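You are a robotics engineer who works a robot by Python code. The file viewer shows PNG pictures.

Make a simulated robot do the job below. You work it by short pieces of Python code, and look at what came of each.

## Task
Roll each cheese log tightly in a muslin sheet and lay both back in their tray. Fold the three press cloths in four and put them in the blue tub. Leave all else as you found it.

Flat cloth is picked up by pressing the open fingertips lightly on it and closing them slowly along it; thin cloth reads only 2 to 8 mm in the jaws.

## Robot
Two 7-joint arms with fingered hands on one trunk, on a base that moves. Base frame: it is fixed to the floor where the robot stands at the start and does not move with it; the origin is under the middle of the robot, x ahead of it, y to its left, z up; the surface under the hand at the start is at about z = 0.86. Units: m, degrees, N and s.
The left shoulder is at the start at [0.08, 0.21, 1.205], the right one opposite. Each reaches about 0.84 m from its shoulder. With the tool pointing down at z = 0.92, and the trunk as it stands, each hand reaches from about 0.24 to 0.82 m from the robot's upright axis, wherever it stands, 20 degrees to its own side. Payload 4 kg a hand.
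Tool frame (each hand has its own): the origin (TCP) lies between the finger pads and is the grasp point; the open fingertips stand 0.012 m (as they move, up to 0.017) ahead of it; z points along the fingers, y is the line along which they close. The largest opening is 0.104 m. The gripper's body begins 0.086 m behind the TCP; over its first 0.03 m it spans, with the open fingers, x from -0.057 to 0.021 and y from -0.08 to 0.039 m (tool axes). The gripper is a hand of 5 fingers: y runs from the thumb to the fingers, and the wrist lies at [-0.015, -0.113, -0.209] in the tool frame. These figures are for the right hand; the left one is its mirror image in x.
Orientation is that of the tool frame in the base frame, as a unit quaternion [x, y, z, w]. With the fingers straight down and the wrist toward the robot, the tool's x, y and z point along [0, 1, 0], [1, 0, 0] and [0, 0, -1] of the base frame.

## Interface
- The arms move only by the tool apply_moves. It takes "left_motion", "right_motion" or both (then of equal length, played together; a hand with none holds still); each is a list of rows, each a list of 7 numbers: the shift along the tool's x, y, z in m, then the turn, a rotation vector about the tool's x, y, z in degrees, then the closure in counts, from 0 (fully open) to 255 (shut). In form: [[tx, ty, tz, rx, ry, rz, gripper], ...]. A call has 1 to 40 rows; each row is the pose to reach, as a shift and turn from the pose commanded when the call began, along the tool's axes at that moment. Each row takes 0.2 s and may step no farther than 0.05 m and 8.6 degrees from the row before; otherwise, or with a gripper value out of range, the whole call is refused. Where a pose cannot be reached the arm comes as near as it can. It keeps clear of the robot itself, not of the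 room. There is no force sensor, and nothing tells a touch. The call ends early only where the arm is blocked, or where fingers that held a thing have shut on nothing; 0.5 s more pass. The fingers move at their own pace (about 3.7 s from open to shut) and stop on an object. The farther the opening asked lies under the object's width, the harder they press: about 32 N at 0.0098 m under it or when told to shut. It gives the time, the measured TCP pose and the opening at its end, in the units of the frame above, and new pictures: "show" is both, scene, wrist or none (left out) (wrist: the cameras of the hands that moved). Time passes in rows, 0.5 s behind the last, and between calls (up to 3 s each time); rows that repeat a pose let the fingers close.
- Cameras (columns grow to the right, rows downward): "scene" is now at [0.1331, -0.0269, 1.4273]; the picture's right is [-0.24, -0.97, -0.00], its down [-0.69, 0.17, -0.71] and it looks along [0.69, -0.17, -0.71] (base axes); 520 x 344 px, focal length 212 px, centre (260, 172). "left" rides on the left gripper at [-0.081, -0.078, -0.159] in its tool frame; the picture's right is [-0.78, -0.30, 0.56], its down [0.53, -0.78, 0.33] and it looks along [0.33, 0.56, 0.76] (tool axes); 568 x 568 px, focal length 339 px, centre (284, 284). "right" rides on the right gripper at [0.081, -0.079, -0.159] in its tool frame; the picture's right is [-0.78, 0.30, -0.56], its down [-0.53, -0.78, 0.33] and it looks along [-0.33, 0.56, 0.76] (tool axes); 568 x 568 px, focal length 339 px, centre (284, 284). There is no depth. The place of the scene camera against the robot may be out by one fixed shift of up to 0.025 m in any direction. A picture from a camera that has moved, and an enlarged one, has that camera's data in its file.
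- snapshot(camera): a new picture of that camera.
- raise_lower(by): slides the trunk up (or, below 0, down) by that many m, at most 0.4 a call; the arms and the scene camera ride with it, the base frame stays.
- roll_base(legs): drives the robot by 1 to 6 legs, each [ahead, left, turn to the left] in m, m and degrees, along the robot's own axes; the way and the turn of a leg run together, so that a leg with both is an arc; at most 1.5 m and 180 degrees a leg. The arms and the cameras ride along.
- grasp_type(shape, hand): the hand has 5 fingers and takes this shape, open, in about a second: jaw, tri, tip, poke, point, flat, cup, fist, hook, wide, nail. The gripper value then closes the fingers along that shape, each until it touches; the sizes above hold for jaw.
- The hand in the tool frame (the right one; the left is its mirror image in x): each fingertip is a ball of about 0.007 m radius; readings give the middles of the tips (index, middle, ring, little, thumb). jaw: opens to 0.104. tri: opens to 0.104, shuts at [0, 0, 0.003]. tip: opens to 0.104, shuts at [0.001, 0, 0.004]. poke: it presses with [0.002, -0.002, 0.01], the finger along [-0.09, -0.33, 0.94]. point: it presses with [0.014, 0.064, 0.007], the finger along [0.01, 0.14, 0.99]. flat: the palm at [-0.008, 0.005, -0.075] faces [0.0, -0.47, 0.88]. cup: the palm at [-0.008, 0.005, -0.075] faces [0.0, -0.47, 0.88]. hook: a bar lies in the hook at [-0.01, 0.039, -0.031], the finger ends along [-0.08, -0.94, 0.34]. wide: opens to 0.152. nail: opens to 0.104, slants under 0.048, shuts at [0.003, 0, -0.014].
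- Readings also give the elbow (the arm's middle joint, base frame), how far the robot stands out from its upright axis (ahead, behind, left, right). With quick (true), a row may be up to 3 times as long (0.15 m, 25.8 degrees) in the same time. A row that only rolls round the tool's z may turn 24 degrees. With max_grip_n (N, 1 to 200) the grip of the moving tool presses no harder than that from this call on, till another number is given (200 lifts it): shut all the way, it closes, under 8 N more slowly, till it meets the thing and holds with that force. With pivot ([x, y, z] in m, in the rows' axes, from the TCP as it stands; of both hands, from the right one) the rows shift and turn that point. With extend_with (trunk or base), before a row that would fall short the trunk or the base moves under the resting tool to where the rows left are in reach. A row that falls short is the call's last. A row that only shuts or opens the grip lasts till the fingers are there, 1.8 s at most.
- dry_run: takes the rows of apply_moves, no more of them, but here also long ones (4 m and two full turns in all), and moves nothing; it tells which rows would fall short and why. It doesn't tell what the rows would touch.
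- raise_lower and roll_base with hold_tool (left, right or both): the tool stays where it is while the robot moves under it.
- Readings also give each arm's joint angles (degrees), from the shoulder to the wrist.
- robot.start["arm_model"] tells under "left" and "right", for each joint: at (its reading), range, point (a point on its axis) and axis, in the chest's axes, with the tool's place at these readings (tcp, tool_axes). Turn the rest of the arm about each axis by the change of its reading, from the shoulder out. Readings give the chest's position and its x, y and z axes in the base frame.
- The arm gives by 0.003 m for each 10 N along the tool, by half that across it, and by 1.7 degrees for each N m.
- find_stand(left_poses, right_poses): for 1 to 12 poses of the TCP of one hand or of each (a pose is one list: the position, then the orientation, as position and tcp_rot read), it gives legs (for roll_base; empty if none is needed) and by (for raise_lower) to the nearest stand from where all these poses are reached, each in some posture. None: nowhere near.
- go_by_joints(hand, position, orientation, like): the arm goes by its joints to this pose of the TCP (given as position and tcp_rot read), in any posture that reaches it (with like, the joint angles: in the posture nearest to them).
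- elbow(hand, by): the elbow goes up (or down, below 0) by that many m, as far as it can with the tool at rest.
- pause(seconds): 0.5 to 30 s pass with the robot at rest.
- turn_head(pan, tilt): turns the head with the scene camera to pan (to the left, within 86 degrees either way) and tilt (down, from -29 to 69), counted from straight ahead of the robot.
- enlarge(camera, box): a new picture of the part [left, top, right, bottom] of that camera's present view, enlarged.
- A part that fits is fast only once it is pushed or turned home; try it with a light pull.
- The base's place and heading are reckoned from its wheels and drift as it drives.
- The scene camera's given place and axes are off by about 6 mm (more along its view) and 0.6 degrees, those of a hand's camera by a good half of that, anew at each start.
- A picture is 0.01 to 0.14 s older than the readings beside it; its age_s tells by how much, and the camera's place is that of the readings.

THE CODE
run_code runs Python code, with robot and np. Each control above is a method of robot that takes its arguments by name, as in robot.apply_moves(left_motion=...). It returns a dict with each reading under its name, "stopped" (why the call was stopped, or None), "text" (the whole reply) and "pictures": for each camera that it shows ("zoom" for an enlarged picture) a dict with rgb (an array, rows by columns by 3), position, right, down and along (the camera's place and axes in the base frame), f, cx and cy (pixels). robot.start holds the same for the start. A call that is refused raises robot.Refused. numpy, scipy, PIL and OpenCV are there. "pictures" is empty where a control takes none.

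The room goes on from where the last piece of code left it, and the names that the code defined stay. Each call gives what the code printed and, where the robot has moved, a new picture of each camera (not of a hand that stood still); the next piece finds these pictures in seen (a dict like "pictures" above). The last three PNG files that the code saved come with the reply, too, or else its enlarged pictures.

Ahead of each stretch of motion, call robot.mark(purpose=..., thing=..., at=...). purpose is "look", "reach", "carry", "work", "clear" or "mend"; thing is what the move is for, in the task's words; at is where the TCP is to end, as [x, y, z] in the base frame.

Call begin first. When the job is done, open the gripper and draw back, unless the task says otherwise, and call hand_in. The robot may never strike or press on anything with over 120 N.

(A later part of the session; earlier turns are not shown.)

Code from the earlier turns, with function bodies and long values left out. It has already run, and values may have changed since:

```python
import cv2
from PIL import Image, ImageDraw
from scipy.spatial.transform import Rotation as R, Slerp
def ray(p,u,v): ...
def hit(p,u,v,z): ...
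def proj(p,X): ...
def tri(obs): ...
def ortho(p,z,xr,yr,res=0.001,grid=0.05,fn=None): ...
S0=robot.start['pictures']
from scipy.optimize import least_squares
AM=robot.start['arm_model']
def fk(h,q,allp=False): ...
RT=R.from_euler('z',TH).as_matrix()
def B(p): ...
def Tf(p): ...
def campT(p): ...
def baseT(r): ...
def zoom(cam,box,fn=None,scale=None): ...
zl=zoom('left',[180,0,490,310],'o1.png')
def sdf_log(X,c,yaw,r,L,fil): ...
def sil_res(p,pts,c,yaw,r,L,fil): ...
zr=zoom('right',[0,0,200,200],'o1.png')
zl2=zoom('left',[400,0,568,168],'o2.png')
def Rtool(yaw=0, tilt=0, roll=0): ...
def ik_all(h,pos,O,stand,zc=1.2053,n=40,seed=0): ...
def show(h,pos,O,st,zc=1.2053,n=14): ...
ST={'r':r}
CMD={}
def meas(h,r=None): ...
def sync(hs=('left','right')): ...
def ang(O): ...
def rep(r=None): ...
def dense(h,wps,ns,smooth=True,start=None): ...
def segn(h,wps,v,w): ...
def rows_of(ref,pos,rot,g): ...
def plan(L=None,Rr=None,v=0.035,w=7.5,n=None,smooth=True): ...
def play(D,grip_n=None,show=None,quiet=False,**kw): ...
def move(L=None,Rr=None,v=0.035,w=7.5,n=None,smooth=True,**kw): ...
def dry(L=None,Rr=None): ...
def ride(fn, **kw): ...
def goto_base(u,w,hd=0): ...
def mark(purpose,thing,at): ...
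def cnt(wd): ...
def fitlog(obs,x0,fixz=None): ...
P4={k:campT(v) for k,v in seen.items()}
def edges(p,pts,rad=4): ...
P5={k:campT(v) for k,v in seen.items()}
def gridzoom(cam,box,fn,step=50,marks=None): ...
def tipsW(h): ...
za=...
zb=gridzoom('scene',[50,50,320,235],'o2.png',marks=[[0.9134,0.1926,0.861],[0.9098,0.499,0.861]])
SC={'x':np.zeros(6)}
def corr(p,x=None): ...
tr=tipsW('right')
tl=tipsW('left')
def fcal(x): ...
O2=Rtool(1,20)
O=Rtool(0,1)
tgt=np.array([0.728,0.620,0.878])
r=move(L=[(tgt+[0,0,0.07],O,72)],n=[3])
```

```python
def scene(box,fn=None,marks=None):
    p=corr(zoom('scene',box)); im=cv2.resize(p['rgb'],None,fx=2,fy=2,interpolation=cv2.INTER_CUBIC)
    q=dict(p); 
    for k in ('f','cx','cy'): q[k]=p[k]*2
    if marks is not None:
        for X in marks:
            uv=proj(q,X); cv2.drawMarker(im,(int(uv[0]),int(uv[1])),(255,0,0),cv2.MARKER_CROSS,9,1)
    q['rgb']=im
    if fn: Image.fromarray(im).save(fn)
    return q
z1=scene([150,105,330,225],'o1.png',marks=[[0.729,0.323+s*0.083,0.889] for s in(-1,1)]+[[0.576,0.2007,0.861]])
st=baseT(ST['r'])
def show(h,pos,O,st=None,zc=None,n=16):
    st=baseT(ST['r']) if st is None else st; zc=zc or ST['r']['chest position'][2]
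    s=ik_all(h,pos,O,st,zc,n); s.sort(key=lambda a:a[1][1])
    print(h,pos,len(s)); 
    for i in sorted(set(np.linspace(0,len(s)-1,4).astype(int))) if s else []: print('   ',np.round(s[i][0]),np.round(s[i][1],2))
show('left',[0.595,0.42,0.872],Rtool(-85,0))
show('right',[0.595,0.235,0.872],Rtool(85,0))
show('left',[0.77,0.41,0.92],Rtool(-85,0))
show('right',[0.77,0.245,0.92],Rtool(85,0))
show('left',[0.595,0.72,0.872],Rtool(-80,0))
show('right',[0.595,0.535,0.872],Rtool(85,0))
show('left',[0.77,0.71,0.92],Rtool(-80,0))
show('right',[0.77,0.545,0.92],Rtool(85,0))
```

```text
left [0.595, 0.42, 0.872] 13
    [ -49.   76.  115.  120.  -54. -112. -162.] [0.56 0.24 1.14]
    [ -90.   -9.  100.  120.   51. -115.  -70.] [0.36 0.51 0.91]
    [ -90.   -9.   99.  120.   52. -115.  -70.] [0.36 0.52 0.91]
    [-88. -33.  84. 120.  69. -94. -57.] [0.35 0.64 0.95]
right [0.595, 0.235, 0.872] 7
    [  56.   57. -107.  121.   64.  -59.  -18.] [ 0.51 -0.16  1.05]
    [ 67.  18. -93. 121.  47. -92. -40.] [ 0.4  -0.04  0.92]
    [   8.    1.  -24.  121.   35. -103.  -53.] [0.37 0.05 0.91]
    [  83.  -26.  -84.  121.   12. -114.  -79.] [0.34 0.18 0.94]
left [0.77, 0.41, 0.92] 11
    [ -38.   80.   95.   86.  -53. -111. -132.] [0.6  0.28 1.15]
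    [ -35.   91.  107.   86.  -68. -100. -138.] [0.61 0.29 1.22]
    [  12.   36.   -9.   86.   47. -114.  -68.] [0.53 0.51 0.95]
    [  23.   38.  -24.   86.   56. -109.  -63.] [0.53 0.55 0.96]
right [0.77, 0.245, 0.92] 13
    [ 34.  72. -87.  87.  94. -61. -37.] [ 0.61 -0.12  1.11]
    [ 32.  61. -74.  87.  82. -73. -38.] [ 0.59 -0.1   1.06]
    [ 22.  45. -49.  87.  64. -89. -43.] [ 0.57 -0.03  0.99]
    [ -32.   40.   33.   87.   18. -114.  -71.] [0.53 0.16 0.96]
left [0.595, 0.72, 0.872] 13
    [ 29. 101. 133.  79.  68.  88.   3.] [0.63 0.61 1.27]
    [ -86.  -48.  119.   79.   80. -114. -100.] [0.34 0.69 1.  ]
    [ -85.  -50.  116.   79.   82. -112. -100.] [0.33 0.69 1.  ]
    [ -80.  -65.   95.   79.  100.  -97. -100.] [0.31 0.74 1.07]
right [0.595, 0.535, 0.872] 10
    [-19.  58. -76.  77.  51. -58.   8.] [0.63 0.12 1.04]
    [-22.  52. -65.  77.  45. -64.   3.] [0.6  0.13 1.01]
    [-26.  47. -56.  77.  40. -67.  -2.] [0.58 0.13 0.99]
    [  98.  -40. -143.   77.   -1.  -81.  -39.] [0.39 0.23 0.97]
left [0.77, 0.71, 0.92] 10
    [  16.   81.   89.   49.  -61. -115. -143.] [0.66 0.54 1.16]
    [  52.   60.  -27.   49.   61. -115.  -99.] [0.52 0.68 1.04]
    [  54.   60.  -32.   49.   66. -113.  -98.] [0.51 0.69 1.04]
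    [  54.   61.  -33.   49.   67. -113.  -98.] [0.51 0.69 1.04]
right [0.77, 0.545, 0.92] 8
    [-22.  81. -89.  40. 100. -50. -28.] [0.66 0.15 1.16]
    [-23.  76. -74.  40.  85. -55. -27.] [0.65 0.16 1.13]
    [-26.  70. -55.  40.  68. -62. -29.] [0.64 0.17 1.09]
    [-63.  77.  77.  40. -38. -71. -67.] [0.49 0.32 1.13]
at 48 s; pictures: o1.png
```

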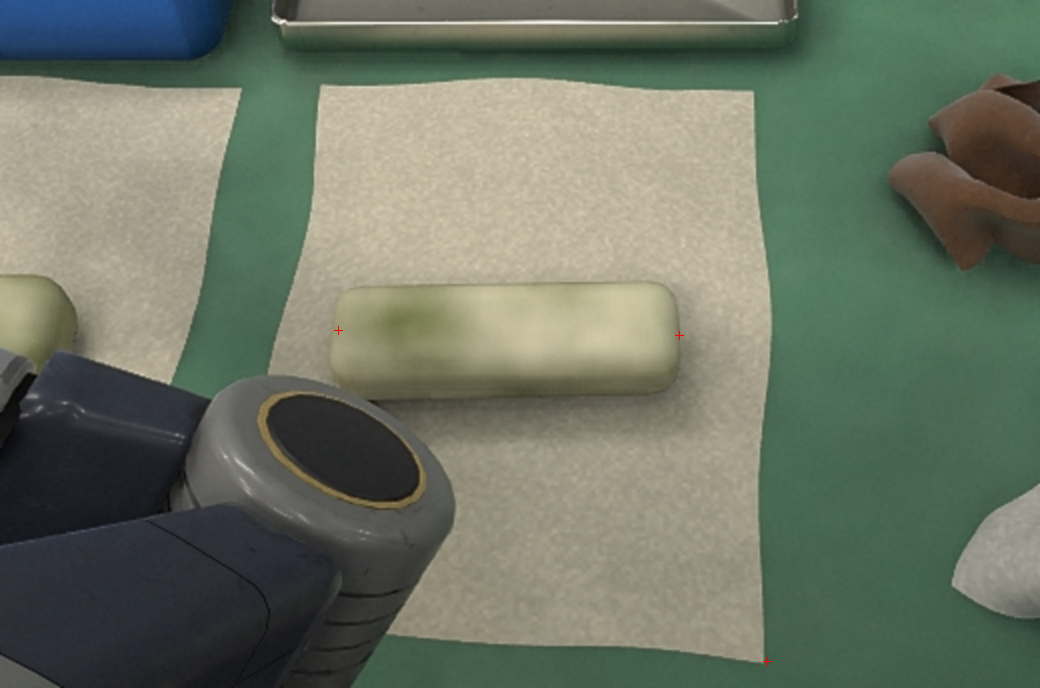

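```python
def ik_seed(h,pos,O,q0,st=None,zc=None,reg=0.0):
    st=baseT(ST['r']) if st is None else st; zc=zc or ST['r']['chest position'][2]
    Rb=R.from_euler('z',st[2],degrees=True).as_matrix(); c=np.array([st[0],st[1],zc])
    p=Rb.T@(np.array(pos)-c); Ot=Rb.T@O; lo,hi=np.array(AM[h]['range']).T; q0=np.clip(np.array(q0,float),lo+1,hi-1)
    def f(q):
        T,Q=fk(h,q); return np.r_[(T-p)*100,R.from_matrix(Q@Ot.T).as_rotvec()*20,(q-q0)*reg]
    s=least_squares(f,q0,bounds=(lo,hi),max_nfev=60)
    return (s.x,Rb@fk(h,s.x,True)[2][3]+c) if np.abs(s.fun[:6]).max()<0.08 else None
def ik_all(h,pos,O,stand,zc=1.2053,n=16,seed=0):
    rng=np.random.default_rng(seed); out=[]
    for i in range(n):
        s=ik_seed(h,pos,O,np.array([45,55,-50,100,45,-75,0])+rng.normal(0,28,7),stand,zc)
        if s is not None: out.append(s)
    return out
show('left',[0.595,0.42,0.93],Rtool(-85,0))
show('left',[0.595,0.42,0.872],Rtool(-85,0))
show('left',[0.77,0.41,0.92],Rtool(-85,0))
show('left',[0.595,0.72,0.872],Rtool(-80,0))
show('left',[0.77,0.71,0.92],Rtool(-80,0))
print('crates', [hit(campT(S0['left']),*uv,z) for uv in [(196,2),(148,100)] for z in (0.8,0.9,1.0)])
print(tri([(campT(S0['left']),196,2),(campT(S0['scene']),468/2.5,222/2.5)]),tri([(campT(S0['left']),148,100),(campT(S0['scene']),365/2.5,278/2.5)]))
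```

```text
left [0.595, 0.42, 0.93] 16
    [  70.   23.  -64.  125.   68. -114.  -52.] [0.39 0.58 0.93]
    [  73.   26.  -69.  125.   70. -111.  -50.] [0.39 0.6  0.93]
    [ 81.  47. -86. 125.  82. -91. -45.] [0.39 0.69 1.  ]
    [ 81.  62. -94. 125.  90. -76. -44.] [0.39 0.74 1.06]
left [0.595, 0.42, 0.872] 16
    [  89.    9.  -80.  120.   51. -115.  -70.] [0.36 0.51 0.91]
    [  93.   16.  -88.  120.   57. -109.  -66.] [0.35 0.55 0.92]
    [  89.   44. -101.  120.   75.  -83.  -54.] [0.36 0.68 0.99]
    [  85.   57. -106.  120.   82.  -70.  -51.] [0.37 0.73 1.05]
left [0.77, 0.41, 0.92] 16
    [  20.   38.  -20.   86.   54. -110.  -64.] [0.53 0.54 0.96]
    [ 37.  45. -47.  86.  69. -99. -58.] [0.53 0.61 0.98]
    [ 48.  60. -73.  86.  89. -81. -55.] [0.53 0.68 1.05]
    [ 50.  71. -86.  86. 101. -70. -56.] [0.54 0.71 1.11]
left [0.595, 0.72, 0.872] 16
    [  93.   48.  -60.   79.   79. -115. -100.] [0.34 0.69 1.  ]
    [  95.   51.  -66.   79.   83. -111. -100.] [0.33 0.7  1.01]
    [ 100.   67.  -89.   79.  104.  -95. -101.] [0.3  0.74 1.09]
    [  98.   80. -103.   79.  119.  -83. -105.] [0.31 0.76 1.15]
left [0.77, 0.71, 0.92] 16
    [  52.   60.  -28.   49.   63. -114.  -99.] [0.52 0.68 1.04]
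    [  58.   63.  -44.   49.   76. -109.  -97.] [0.5  0.7  1.06]
    [ 65.  75. -77.  49. 107. -95. -97.] [0.47 0.75 1.12]
    [  65.   85.  -99.   49.  129.  -86. -102.] [0.48 0.76 1.18]
crates [array([1.1491, 1.3302, 0.8   ]), array([0.9045, 1.0455, 0.9   ]), array([0.6599, 0.7609, 1.    ]), array([0.7824, 1.3393, 0.8   ]), array([0.6376, 1.0522, 0.9   ]), array([0.4927, 0.7651, 1.    ])]
(array([0.9505, 1.0961, 0.8815]), [array([ 0.6, -0.5]), array([-0.3, -0. ])]) (array([0.6289, 1.0386, 0.9048]), [array([-0.3,  0.7]), array([ 0.3, -0.1])])
at 48 s; pictures: none, as the robot has not moved
```

```python
def jpath(h,q1,n=9):
    q0=np.array(ST['r'][h+'_joint angles']); st=baseT(ST['r']); Rb=R.from_euler('z',st[2],degrees=True).as_matrix(); c=np.array([st[0],st[1],ST['r']['chest position'][2]])
    for t in np.linspace(0,1,n):
        T,O,P=fk(h,q0+(np.array(q1)-q0)*t,True); print('%.2f'%t,'tcp',np.round(Rb@T+c,3),'ytr',np.round(ang(Rb@O)),'elbow',np.round(Rb@P[3]+c,2),'wrist',np.round(Rb@P[5]+c,2))
s=ik_seed('left',[0.597,0.43,0.93],Rtool(-85,0),[81,50,-88,125,84,-88,-45]); print(s); jpath('left',s[0]); ql=s[0]
```

```text
(array([ 82.4025,  49.6803, -86.8487, 123.9292,  84.6657, -89.1248, -46.9975]), array([0.3815, 0.7025, 1.0095]))
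0.00 tcp [0.724 0.623 0.948] ytr [0. 1. 0.] elbow [0.57 0.39 0.99] wrist [0.61 0.64 1.15]
0.12 tcp [0.773 0.652 1.043] ytr [-3. 16. 13.] elbow [0.58 0.43 0.99] wrist [0.6  0.64 1.21]
0.25 tcp [0.799 0.647 1.124] ytr [-8. 26. 26.] elbow [0.58 0.49 0.99] wrist [0.6  0.63 1.25]
0.38 tcp [0.812 0.615 1.17 ] ytr [-17.  28.  39.] elbow [0.57 0.54 0.99] wrist [0.6  0.61 1.28]
0.50 tcp [0.813 0.569 1.169] ytr [-33.  21.  47.] elbow [0.55 0.59 0.99] wrist [0.61 0.58 1.29]
0.62 tcp [0.798 0.524 1.126] ytr [-55.   7.  47.] elbow [0.52 0.63 0.99] wrist [0.61 0.56 1.27]
0.75 tcp [0.759 0.488 1.056] ytr [-72.  -3.  36.] elbow [0.48 0.66 1.  ] wrist [0.62 0.55 1.24]
0.88 tcp [0.69  0.46  0.982] ytr [-81.  -5.  20.] elbow [0.43 0.69 1.  ] wrist [0.62 0.55 1.19]
1.00 tcp [0.597 0.43  0.93 ] ytr [-85.  -0.  -0.] elbow [0.38 0.7  1.01] wrist [0.6  0.54 1.14]
at 48 s; pictures: none, as the robot has not moved
```

```python
def gj(h,pos,O,like=None):
    a=dict(hand=h,position=[float(x) for x in B(pos)],orientation=[float(x) for x in R.from_matrix(RT@O).as_quat()])
    if like is not None: a['like']=[float(x) for x in like]
    r=robot.go_by_joints(**a); ST['r']=r; CMD[h]=(np.array(pos,float),O)
    if r['stopped'] or np.linalg.norm(meas(h)[0]-CMD[h][0])>0.004: sync([h])
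    rep(); return r
mark('reach','the near corners of the right muslin sheet',[0.595,0.42,0.872])
r=gj('left',[0.597,0.43,0.93],Rtool(-85,0),ql)
OL,OR=Rtool(-85,0),Rtool(85,0)
r=move(L=[([0.596,0.427,0.92],OL,90),([0.595,0.423,0.895],OL,175)],Rr=[([0.66,0.10,0.985],Rtool(50,0),110),([0.595,0.234,0.895],OR,175)],n=[7,7],grip_n=25)
print(r['left_fingertips'],r['right_fingertips'])
```

```text
t=53.1 stopped: None base [0.3012 0.2609 1.    ] chest z 1.206
  left [0.5967 0.4299 0.9304] ytr [-85.2   0.   -0.1] err mm [-0.3 -0.1  0.4] w 0.0760 elbow [0.38 0.69 1.  ] q [ 84  48 -86 124  84 -91 -48]
  right [ 0.7839 -0.0786  1.0224] ytr [ 0.5 -0.2  0.2] err mm [-0.1  1.1  0.3] w 0.0962 elbow [ 0.47 -0.16  1.01] q [ 64  53 -47 108  47 -98  10]
t=56.4 stopped: None base [0.3012 0.2609 0.9   ] chest z 1.206
  left [0.5949 0.4234 0.8946] ytr [-85.2   0.   -0.1] err mm [-0.1  0.4 -0.4] w 0.0292 elbow [0.36 0.68 0.99] q [ 88  44 -95 123  78 -88 -52]
  right [0.5944 0.2354 0.8951] ytr [85.  -0.3  0.1] err mm [-0.6  1.4  0.1] w 0.0321 elbow [ 0.45 -0.08  0.94] q [ 57  28 -89 124  53 -88 -30]
[[-0.0054, 0.0176, 0.0032], [0.011, 0.0227, 0.0028], [0.0274, 0.0238, -0.0006], [0.0427, 0.026, -0.0114], [-0.0003, -0.0108, -0.0003]] [[0.005, 0.0215, 0.0039], [-0.011, 0.0251, 0.0037], [-0.0267, 0.0234, -0.0008], [-0.0437, 0.0252, -0.0115], [0.0004, -0.0212, 0.0033]]
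at 56 s; pictures: scene, right, left
```

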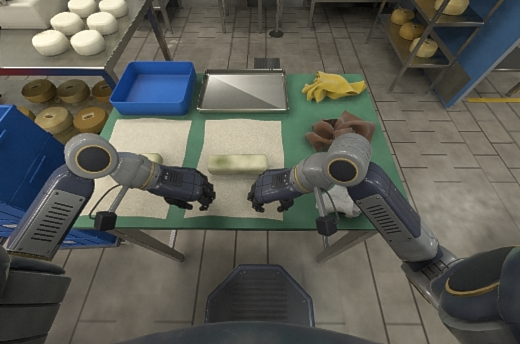

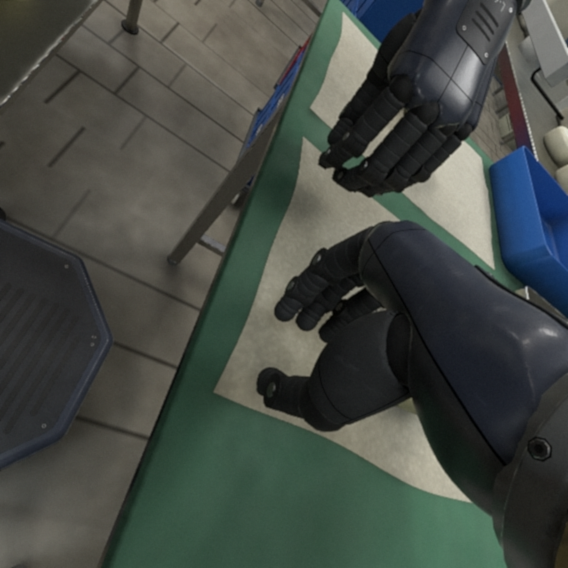

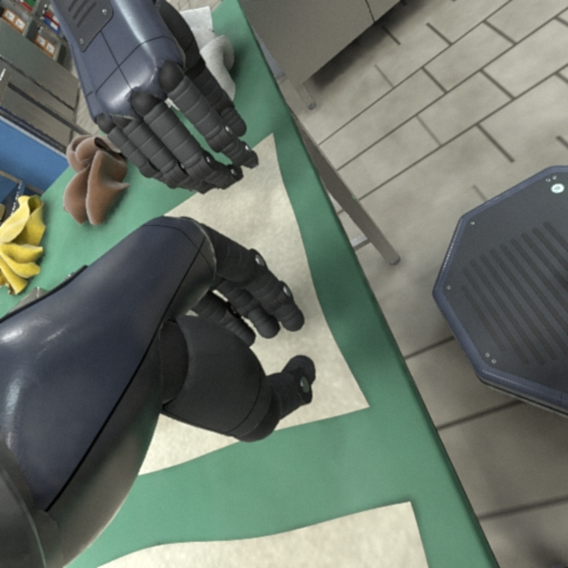

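```python
P6={k:campT(v) for k,v in seen.items()}
print('R corner',tri([(P6['right'],213.5,393),(P6['left'],273,132)]))
print('L corner',tri([(P6['left'],369,408),(P6['right'],304,136)]))
print('L2 corner',tri([(P6['left'],411,501),(P6['right'],309,108)]))
for z in (0.861,):
    print(hit(P6['right'],213.5,393,z),hit(P6['right'],247,318,z),hit(P6['right'],270,256,z),hit(P6['right'],300,423,z))
    print(hit(P6['left'],369,408,z),hit(P6['left'],330,334,z),hit(P6['left'],310,275,z),hit(P6['left'],280,427,z))
rs=robot.snapshot(camera='left'); print(rs['text'])
```

```text
R corner (array([0.573 , 0.206 , 0.8637]), [array([-5.7, -1.9]), array([-3.4,  1.3])])
L corner (array([0.5776, 0.4618, 0.8578]), [array([-6. ,  1.7]), array([-3.3, -1.4])])
L2 corner (array([0.5736, 0.5082, 0.8565]), [array([-6.7,  1.6]), array([-2.9, -1.4])])
[0.5776 0.2067 0.861 ] [0.5828 0.2587 0.861 ] [0.5848 0.3127 0.861 ] [0.6408 0.2088 0.861 ]
[0.5728 0.4626 0.861 ] [0.5807 0.4133 0.861 ] [0.5809 0.3665 0.861 ] [0.6326 0.455  0.861 ]
taken
at 56 s; pictures: none, as the robot has not moved
```

```python
mark('reach','the near corners of the right muslin sheet',[0.598,0.425,0.871])
r=move(L=[([0.598,0.426,0.879],OL,175),([0.598,0.426,0.871],OL,175)],Rr=[([0.598,0.237,0.879],OR,175),([0.598,0.237,0.871],OR,175)],n=[2,3])
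print(r['left_fingertips'],r['right_fingertips'])
```

```text
t=57.6 stopped: None base [0.3012 0.2609 1.    ] chest z 1.206
  left [0.5978 0.4263 0.8721] ytr [-85.2   0.   -0.1] err mm [-0.2  0.3  1.1] w 0.0325 elbow [0.35 0.68 0.99] q [  91   43 -100  120   75  -85  -56]
  right [0.5975 0.2384 0.8724] ytr [84.9 -0.2  0.2] err mm [-0.5  1.4  1.4] w 0.0335 elbow [ 0.43 -0.08  0.94] q [ 62  26 -94 121  51 -85 -33]
[[-0.0055, 0.0227, 0.0046], [0.0118, 0.0224, 0.0041], [0.0274, 0.0238, -0.0006], [0.0427, 0.026, -0.0114], [0.0004, -0.0241, 0.0036]] [[0.0059, 0.0243, 0.0046], [-0.0107, 0.0243, 0.0039], [-0.0267, 0.0234, -0.0008], [-0.0437, 0.0252, -0.0115], [0.0, -0.0241, 0.0029]]
at 58 s; pictures: scene, right, left
```

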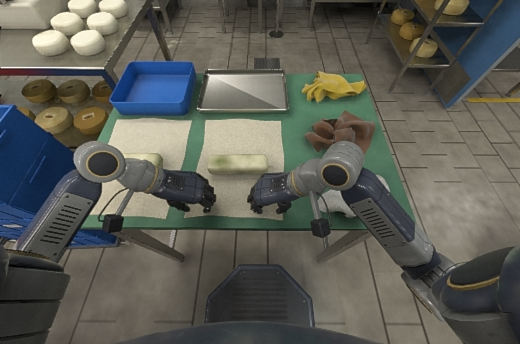

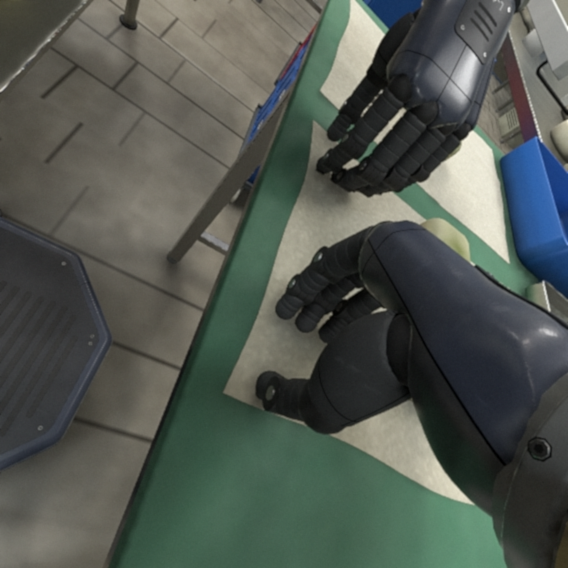

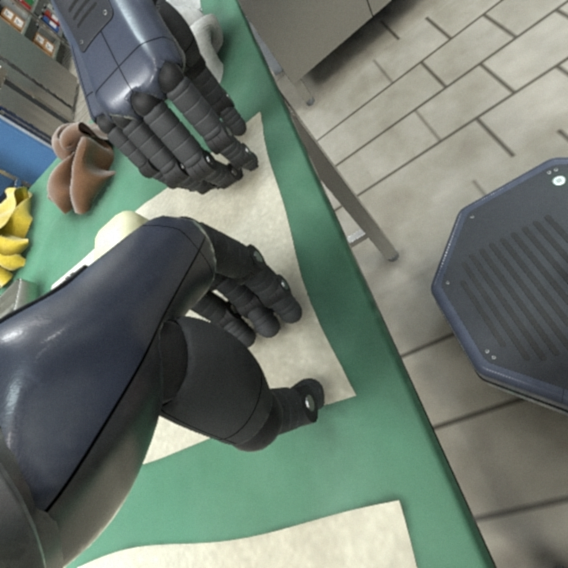

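```python
OL1,OR1=Rtool(-85,1.5),Rtool(85,1.5)
mark('work','pinch the near corners of the right muslin sheet',[0.599,0.411,0.8705])
r=move(L=[([0.598,0.426,0.8703],OL1,175),([0.5993,0.411,0.8703],OL1,255),([0.5993,0.411,0.8705],OL1,255)],Rr=[([0.598,0.237,0.8703],OR1,175),([0.5993,0.252,0.8703],OR1,255),([0.5993,0.252,0.8705],OR1,255)],n=[1,8,2],smooth=False,grip_n=25)
print(r['left_fingertips'],r['right_fingertips'])
```

```text
t=60.3 stopped: None base [0.3012 0.2609 1.    ] chest z 1.206
  left [0.5985 0.4106 0.8719] ytr [-85.2   1.7  -0.3] err mm [-0.8 -0.4  1.4] w 0.0046 elbow [0.36 0.67 0.98] q [  90   41 -100  120   75  -84  -56]
  right [0.5986 0.2536 0.873 ] ytr [84.7  1.5 -0.2] err mm [-0.7  1.6  2.5] w 0.0000 elbow [ 0.43 -0.07  0.94] q [ 60  25 -94 120  50 -83 -33]
[[-0.004, 0.0135, 0.0042], [0.011, 0.007, 0.002], [0.0265, 0.0063, 0.0002], [0.0427, 0.0079, -0.0117], [-0.0016, 0.0019, -0.0017]] [[0.0069, 0.0061, 0.0044], [-0.011, 0.0044, 0.0046], [-0.0272, 0.0, 0.0009], [-0.0428, 0.0022, -0.0124], [-0.0008, -0.0043, 0.0045]]
at 60 s; pictures: scene, right, left
```

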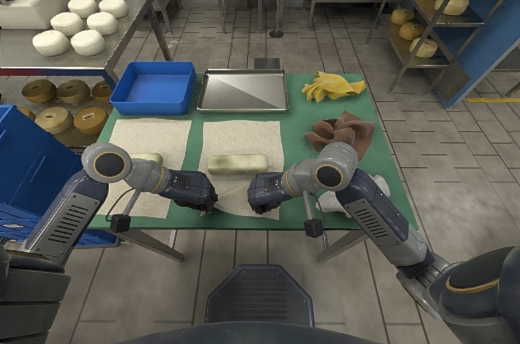

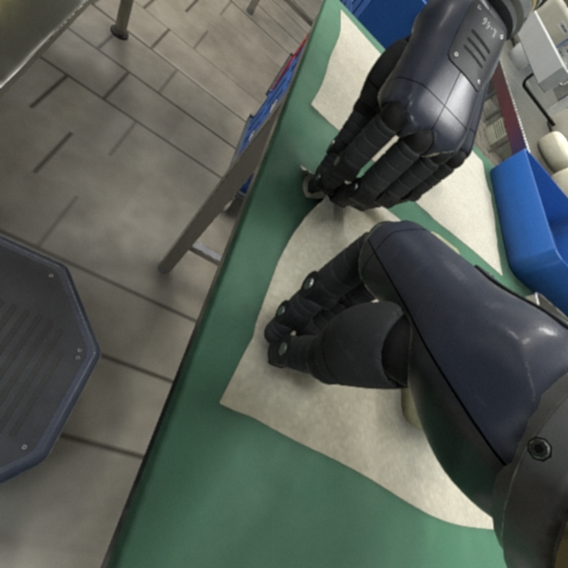

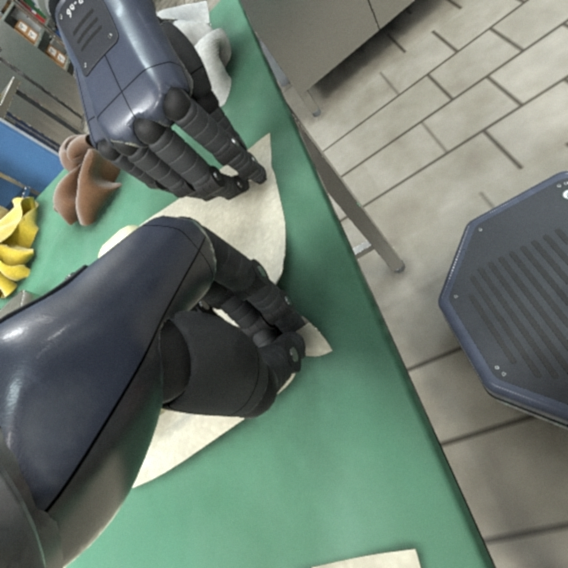

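```python
a=zoom('right',[190,130,450,460]); b_=zoom('left',[170,110,400,440]); z1=scene([170,130,310,225],'o2.png')
def side(ims,fn,H=None):
    H=H or max(i.shape[0] for i in ims); Image.fromarray(np.hstack([cv2.resize(i,(int(i.shape[1]*H/i.shape[0]),H),interpolation=cv2.INTER_AREA if i.shape[0]>H else cv2.INTER_CUBIC) for i in ims])).save(fn)
side([a['rgb'],b_['rgb']],'o1.png')
P7={k:campT(v) for k,v in seen.items()}
print(hit(P7['right'],220,403,0.861),hit(P7['right'],249,340,0.861),hit(P7['right'],280,433,0.861))
```

```text
[0.5782 0.217  0.861 ] [0.5837 0.2549 0.861 ] [0.6171 0.2134 0.861 ]
at 63 s; pictures: o2.png, o1.png
```

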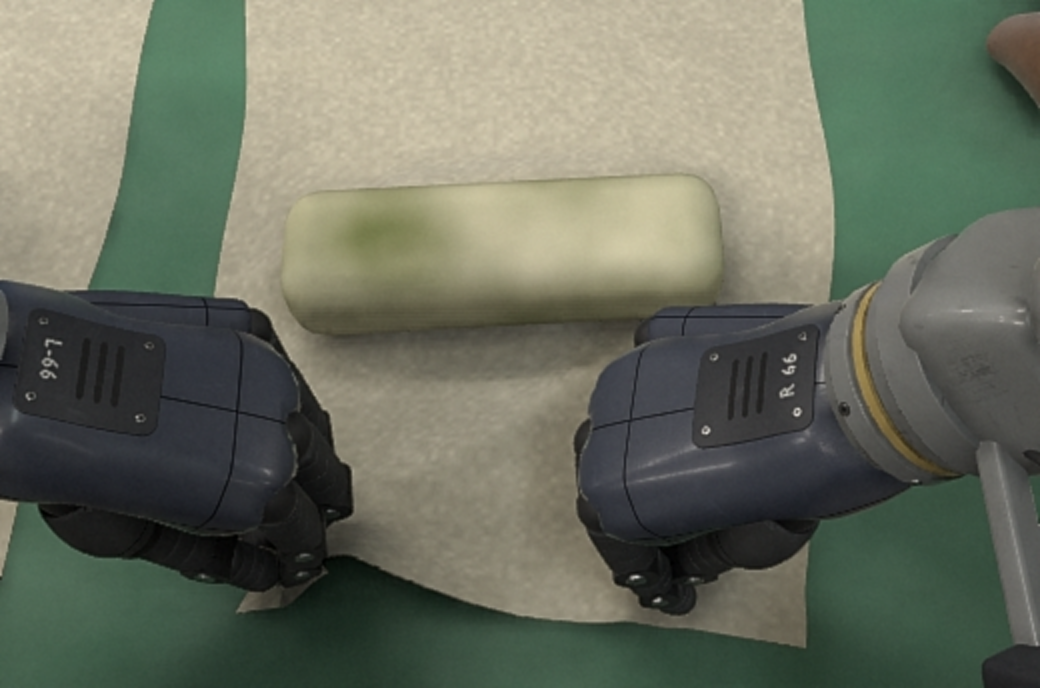

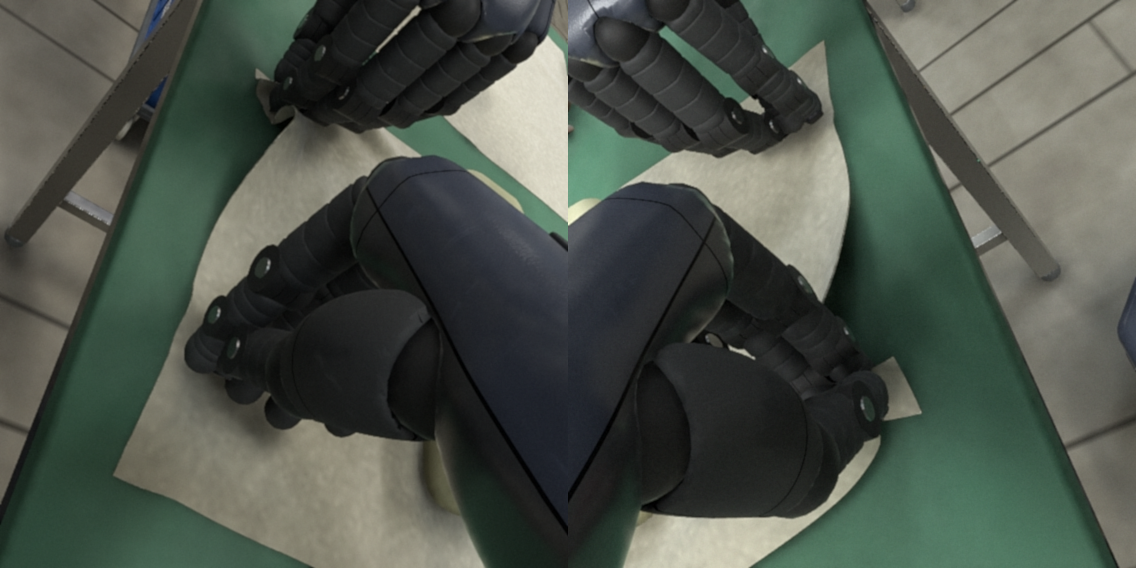

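```python
OR2=Rtool(85,3)
mark('mend','pinch the right near corner of the muslin sheet again',[0.603,0.256,0.870])
r=move(Rr=[([0.600,0.252,0.880],OR1,235),([0.602,0.251,0.880],OR2,165),([0.602,0.251,0.8700],OR2,165)],n=[2,6,3],smooth=False)
print(r['right_fingertips'])
```

```text
t=66.0 stopped: None base [0.3012 0.2609 0.9   ] chest z 1.206
  left [0.5988 0.4106 0.8725] ytr [-85.2   1.8  -0.2] err mm [-0.5 -0.4  2. ] w 0.0010 elbow [0.35 0.67 0.98] q [  90   41 -100  120   75  -84  -56]
  right [0.6015 0.2523 0.8735] ytr [84.8  2.8  0. ] err mm [-0.5  1.3  3.5] w 0.0360 elbow [ 0.43 -0.07  0.93] q [ 61  25 -94 120  51 -83 -35]
[[0.0065, 0.0252, 0.0038], [-0.0106, 0.0247, 0.0042], [-0.0286, 0.0264, 0.0], [-0.0434, 0.027, -0.0117], [-0.0004, -0.0269, 0.0035]]
at 66 s; pictures: scene, right, left
```

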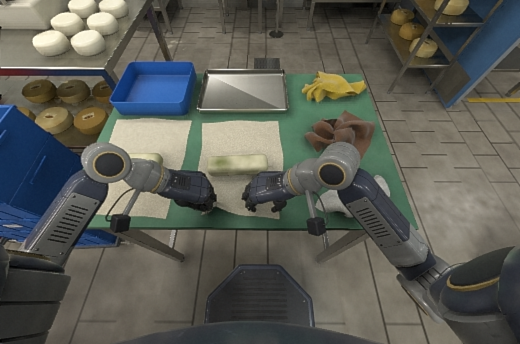

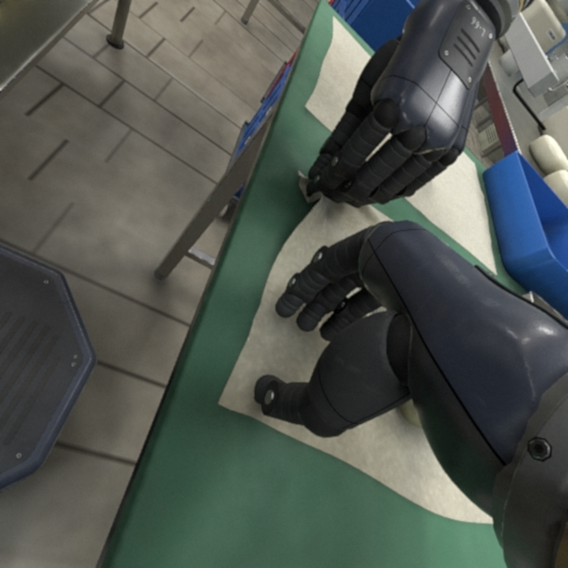

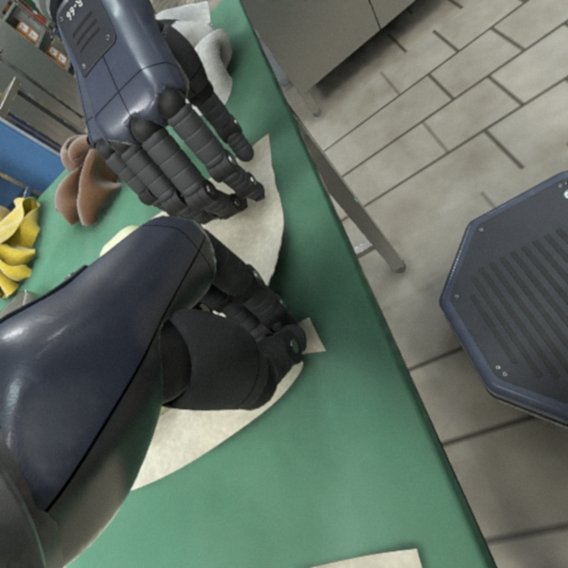

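```python
mark('work','pinch the right near corner of the muslin sheet',[0.602,0.253,0.871])
r=move(Rr=[([0.602,0.253,0.8705],Rtool(85,2),255),([0.602,0.253,0.8708],Rtool(85,2),255)],n=[10,2],smooth=False,grip_n=25)
print(r['right_fingertips'],r['left_fingertips'])
```

```text
t=68.8 stopped: None base [0.3012 0.2609 1.    ] chest z 1.206
  left [0.5989 0.4107 0.8725] ytr [-85.2   1.8  -0.2] err mm [-0.4 -0.3  2. ] w 0.0010 elbow [0.36 0.67 0.98] q [  90   41 -100  120   75  -84  -56]
  right [0.6012 0.2552 0.8731] ytr [84.9  2.2  0.2] err mm [-0.8  2.2  2.3] w 0.0000 elbow [ 0.43 -0.07  0.93] q [ 59  25 -92 119  51 -83 -34]
[[0.0075, 0.0069, 0.0051], [-0.0111, 0.0023, 0.005], [-0.0285, -0.0007, -0.0004], [-0.0436, 0.0028, -0.0125], [-0.0004, -0.0027, 0.0035]] [[0.0001, 0.014, 0.0053], [0.0103, 0.0027, 0.0009], [0.0275, 0.0029, 0.0005], [0.0428, 0.0047, -0.0116], [-0.0028, 0.0055, -0.0023]]
at 69 s; pictures: scene, right
```

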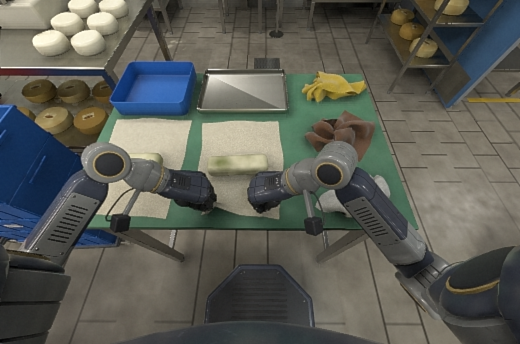

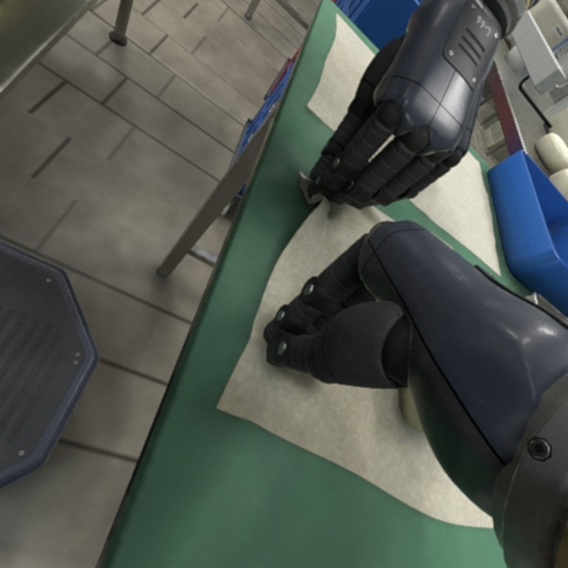

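```python
def overlay(cam,box,hands=('left','right'),marks=(),scale=1.5):
    p=zoom(cam,box); p=wcorr(p,cam) if cam in WC else p
    im=cv2.resize(p['rgb'],None,fx=scale,fy=scale,interpolation=cv2.INTER_CUBIC); q=dict(p)
    for k in ('f','cx','cy'): q[k]=p[k]*scale
    im=np.clip(255*(im/255.)**0.7,0,255).astype(np.uint8)
    for h in hands:
        for X in tipsW(h):
            uv=proj(q,X); d=(X-q['position'])@q['along']
            if d>0.02: cv2.circle(im,(int(uv[0]),int(uv[1])),int(0.007*q['f']/d),(255,0,0),1)
    for X in marks:
        uv=proj(q,X); cv2.drawMarker(im,(int(uv[0]),int(uv[1])),(0,0,255),cv2.MARKER_CROSS,11,1)
    q['rgb']=im; return q
WC={}
a=overlay('right',[200,140,400,440]); b_=overlay('left',[170,110,370,410])
side([a['rgb'],b_['rgb']],'o1.png'); print(a['rgb'].shape)
```

```text
(852, 852, 3)
at 71 s; pictures: o1.png
```

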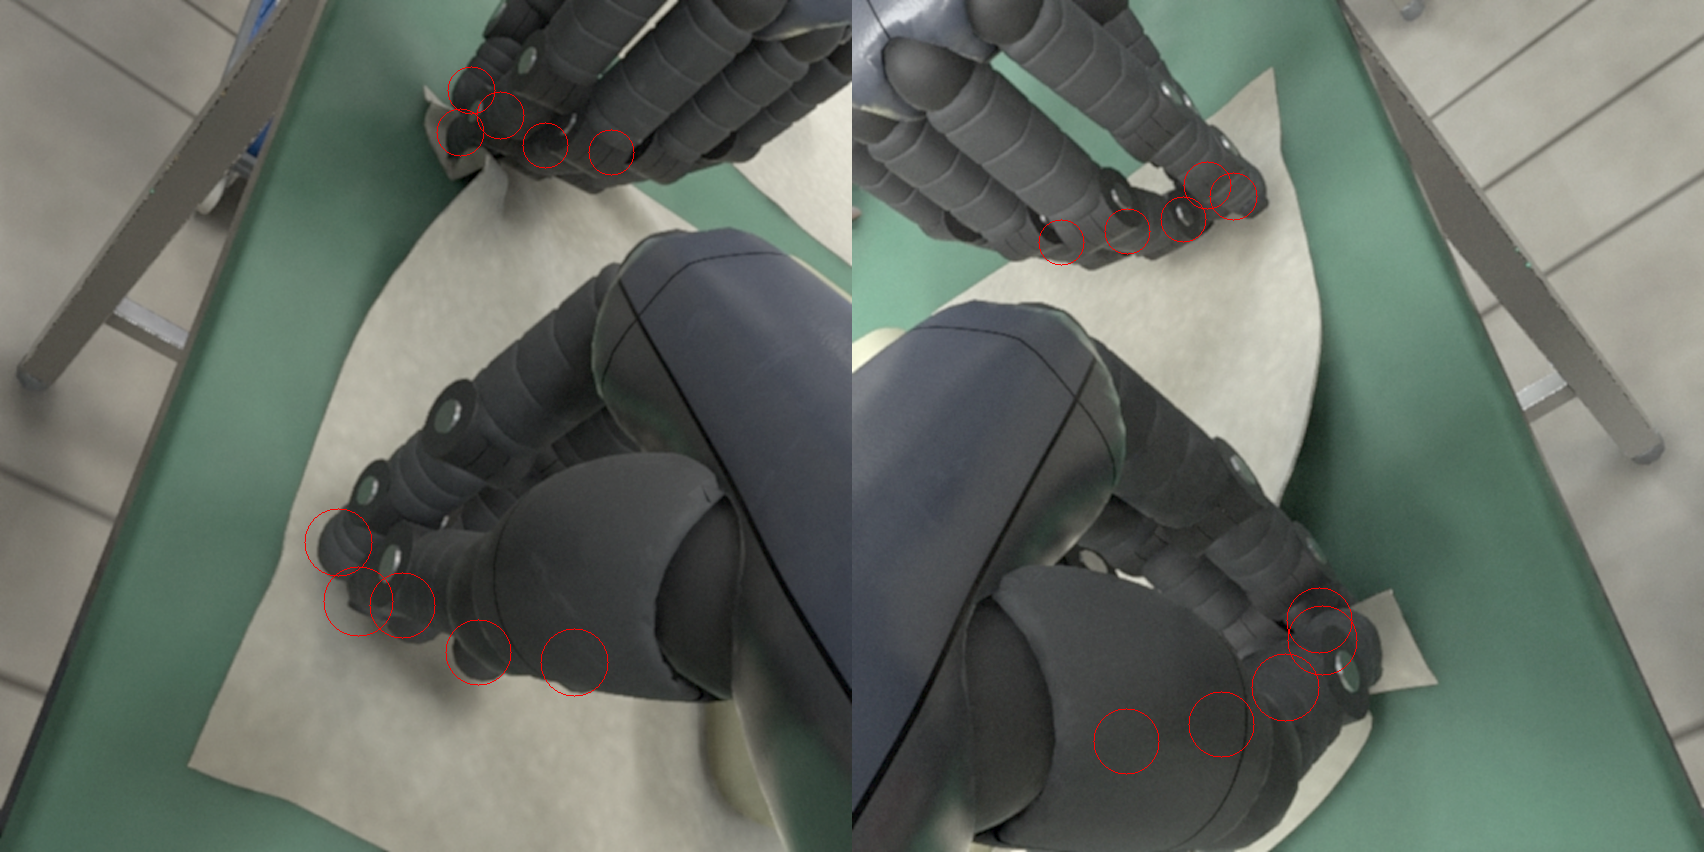

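```python
def wcorr(p,cam,x=None):
    x=WC[cam] if x is None else x
    q=dict(p); A=np.stack([p['right'],p['down'],p['along']],1); A2=A@R.from_rotvec(x[3:]).as_matrix()
    q['right'],q['down'],q['along']=A2.T; q['position']=p['position']+A@x[:3]; return q
tr2,tl2=tipsW('right'),tipsW('left')
FIX=[('right',a,tr2[0],(348,543)),('right',a,tr2[2],(483,656)),('right',a,tl2[4],(475,92)),('left',b_,tl2[4],(492,640)),('left',b_,tr2[0],(391,190))]
FIX+=[('scene',za,tr[0],(733,275)),('scene',za,tr[4],(836,468)),('scene',za,tr[1],(768,273)),('scene',za,tr[2],(808,268)),('scene',zb,tl[4],(720,443))]
# open-hand fingertips in the start pictures
r0=robot.start
for h,iu,tu in (('right',(302,265),(244,456)),('left',(273,265),(339,472))):
    p,O=meas(h,r0); t=[p+O@np.array(x) for x in r0[h+'_fingertips']]
    print(h,proj(campT(S0[h]),t[0]),proj(campT(S0[h]),t[4]))
    FIX+=[(h,campT(S0[h]),t[0],iu),(h,campT(S0[h]),t[4],tu)]
FREE={'A':([0.914,0.193,0.861],True,[('left',zl,(523,269)),('left',P5['left'],(366,106)),('scene',za,(113,388))]),
'B':([0.91,0.499,0.861],True,[('left',zl,(104,563)),('scene',zb,(543,263))]),
'B2':([0.914,0.45,0.861],True,[('left',zl,(156,521)),('scene',zb,(595,262))]),
'C':([0.576,0.204,0.861],True,[('right',P6['right'],(213.5,393)),('left',P6['left'],(273,132)),('scene',zb,(884,634))]),
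'D':([0.576,0.459,0.861],True,[('right',P6['right'],(304,136)),('left',P6['left'],(369,408)),('scene',zb,(514,628))]),
'E':([0.574,0.505,0.861],True,[('right',P6['right'],(309,108)),('left',P6['left'],(411,501)),('left',P7['left'],(415,549)),('scene',zb,(446,631))]),
'F':([0.95,0.17,0.885],False,[('right',zr,(110,194)),('left',zl2,(208,326)),('left',P5['left'],(364,46)),('scene',za,(152,318))]),
'T':([1.165,-0.131,0.86],True,[('right',P4['right'],(325,173)),('scene',za,(553,130))])}
keys=list(FREE)
def app(c,p,x): return corr(p,x[:6]) if c=='scene' else wcorr(p,c,x[6:12] if c=='left' else x[12:18])
def fb(x):
    o=[(proj(app(c,p,x),X)-uv)/p['f']*1000/5 for c,p,X,uv in FIX]
    for i,k in enumerate(keys):
        X=x[18+3*i:21+3*i]
        o+=[(proj(app(c,p,x),X)-uv)/p['f']*1000/2.5 for c,p,uv in FREE[k][2]]
        if FREE[k][1]: o.append([(X[2]-0.861)/0.0007])
    return np.r_[np.concatenate(o),x[:3]/0.015,x[3:6]/0.008,x[6:9]/0.003,x[9:12]/0.005,x[12:15]/0.003,x[15:18]/0.005]
s=least_squares(fb,np.r_[np.zeros(18),np.concatenate([FREE[k][0] for k in keys])],x_scale=0.01)
print(s.x[:18].reshape(3,6)); print({k:s.x[18+3*i:21+3*i] for i,k in enumerate(keys)}); print(np.round(s.fun,1))
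SC['x']=s.x[:6]; WC={'left':s.x[6:12],'right':s.x[12:18]}
def cam(c,p=None):
    p=campT(p if p is not None else seen[c]); return corr(p) if c=='scene' else wcorr(p,c)
pr=cam('right'); print([hit(pr,*uv,0.861) for uv in [(217,407),(255,421),(300,443),(249,340)]])
```

```text
right [298.3844 265.8777] [241.5   457.459]
left [269.5896 264.3553] [327.2659 455.7123]
[[-0.0029  0.     -0.0119  0.0027  0.0013 -0.0021]
 [-0.0049 -0.0003  0.0093  0.001   0.0064 -0.0056]
 [-0.0022  0.0006 -0.0012  0.0027  0.0016 -0.0035]]
{'A': array([0.917 , 0.1987, 0.861 ]), 'B': array([0.9115, 0.4985, 0.8611]), 'B2': array([0.9158, 0.4509, 0.861 ]), 'C': array([0.5755, 0.2052, 0.8613]), 'D': array([0.577 , 0.4572, 0.8611]), 'E': array([0.5732, 0.5015, 0.8612]), 'F': array([0.9544, 0.1753, 0.882 ]), 'T': array([ 1.1663, -0.1283,  0.861 ])}
[-0.2 -0.3  0.6 -0.9  0.8  0.3 -0.6  2.3  0.2 -0.4  0.3 -0.4  0.4 -0.4  0.2  0.1  0.5 -0.1  1.5  0.7 -0.5  0.6  0.7 -0.   0.9 -0.4 -0.8 -2.6 -0.2  0.5  0.6
 -0.3 -0.6 -0.6  0.   0.5 -0.5 -1.   0.4  0.1  0.3  0.1 -0.3 -0.5 -0.  -0.7  0.4 -0.8  0.5 -1.5  0.3  0.5 -0.7 -0.2 -0.2  0.1  0.2 -0.4  0.1  0.3 -0.  -0.8
  0.7  0.8 -0.3  1.5  0.3  0.2  0.1  0.4  1.8 -1.9 -1.8  1.7 -0.6 -0.3  0.2 -0.8  0.5  1.1 -0.1 -0.2  0.  -0.8  0.3  0.2 -0.3 -1.6 -0.1  3.1  0.2  1.3 -1.1
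 -0.7  0.2 -0.4  0.5  0.3 -0.7]
[array([0.5779, 0.2148, 0.861 ]), array([0.6007, 0.2149, 0.861 ]), array([0.6317, 0.2124, 0.861 ]), array([0.5843, 0.255 , 0.861 ])]
at 71 s; pictures: none, as the robot has not moved
```

```python
FIX=[f for f in FIX if not (f[0]=='left' and tuple(f[3]) in ((339,472),(492,640)))]
s=least_squares(fb,s.x,x_scale=0.01); print(s.x[:18].reshape(3,6)); print({k:s.x[18+3*i:21+3*i] for i,k in enumerate(keys)}); print(np.abs(s.fun).max())
SC['x']=s.x[:6]; WC={'left':s.x[6:12],'right':s.x[12:18]}
OR2=Rtool(85,1.5)
mark('mend','pinch the right near corner of the muslin sheet from its edge',[0.601,0.248,0.872])
r=move(Rr=[([0.602,0.252,0.881],OR2,240),([0.599,0.229,0.881],OR2,160),([0.599,0.229,0.8722],OR2,160)],n=[2,7,3],smooth=False)
print(r['right_fingertips'])
```

```text
[[-0.003   0.0001 -0.0097  0.0005  0.0006 -0.002 ]
 [-0.004  -0.0001  0.0064 -0.0008  0.004  -0.0064]
 [-0.0023  0.0006 -0.002   0.0039  0.0017 -0.0051]]
{'A': array([0.9166, 0.198 , 0.8611]), 'B': array([0.9108, 0.4996, 0.8611]), 'B2': array([0.9151, 0.4517, 0.861 ]), 'C': array([0.5753, 0.2051, 0.8614]), 'D': array([0.5765, 0.4589, 0.8608]), 'E': array([0.5725, 0.5038, 0.8609]), 'F': array([0.9524, 0.1751, 0.8838]), 'T': array([ 1.1668, -0.1277,  0.861 ])}
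2.136422762285433
t=74.0 stopped: None base [0.3012 0.2609 0.9   ] chest z 1.206
  left [0.599  0.4106 0.8725] ytr [-85.2   1.8  -0.2] err mm [-0.3 -0.4  2. ] w 0.0010 elbow [0.35 0.67 0.98] q [  90   41 -100  120   75  -84  -56]
  right [0.5983 0.2304 0.873 ] ytr [84.8  1.7  0.2] err mm [-0.7  1.4  0.8] w 0.0389 elbow [ 0.42 -0.08  0.94] q [ 68  26 -97 121  53 -84 -37]
[[0.0056, 0.0261, 0.004], [-0.011, 0.0266, 0.0034], [-0.0283, 0.0267, 0.0001], [-0.0425, 0.0285, -0.0125], [-0.0007, -0.0266, 0.0031]]
at 74 s; pictures: scene, right
```

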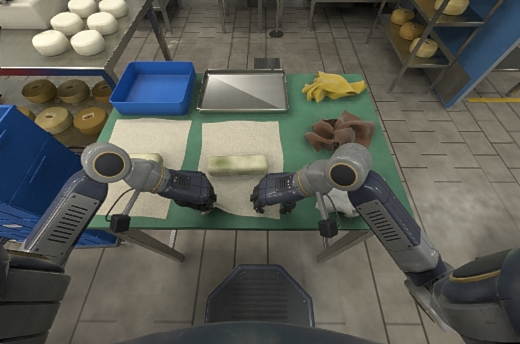

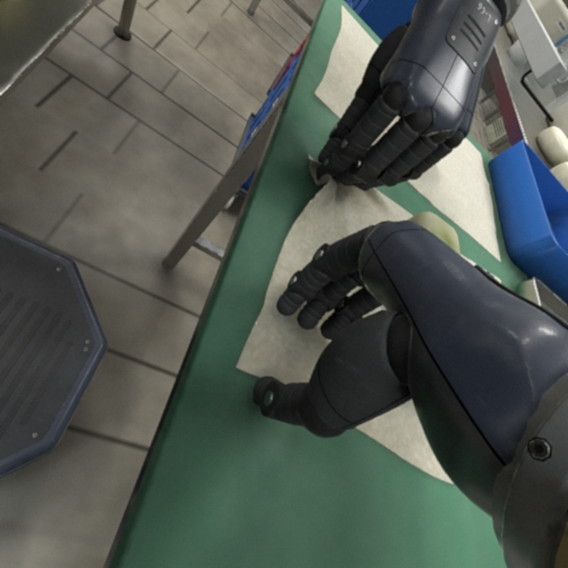

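```python
mark('work','pinch the right near corner of the muslin sheet',[0.6005,0.246,0.872])
r=move(Rr=[([0.6005,0.246,0.8717],OR2,255),([0.6005,0.246,0.872],OR2,255)],n=[10,2],smooth=False,grip_n=25)
print(r['right_fingertips'])
a=zoom('right',[190,200,430,440],'o1.png')
```

```text
t=76.9 stopped: None base [0.3012 0.2609 1.    ] chest z 1.206
  left [0.599  0.4106 0.8724] ytr [-85.2   1.8  -0.2] err mm [-0.3 -0.4  1.9] w 0.0010 elbow [0.35 0.67 0.98] q [  90   41 -100  120   75  -84  -56]
  right [0.5995 0.2468 0.8725] ytr [84.8  1.7  0.2] err mm [-1.   0.8  0.5] w 0.0000 elbow [ 0.43 -0.07  0.93] q [ 62  25 -94 120  51 -84 -35]
[[0.0092, 0.0, 0.0028], [-0.0114, 0.0016, 0.0042], [-0.0274, -0.0011, 0.0008], [-0.0428, 0.0019, -0.0118], [-0.0012, 0.0009, 0.0028]]
at 77 s; pictures: scene, right, o1.png
```

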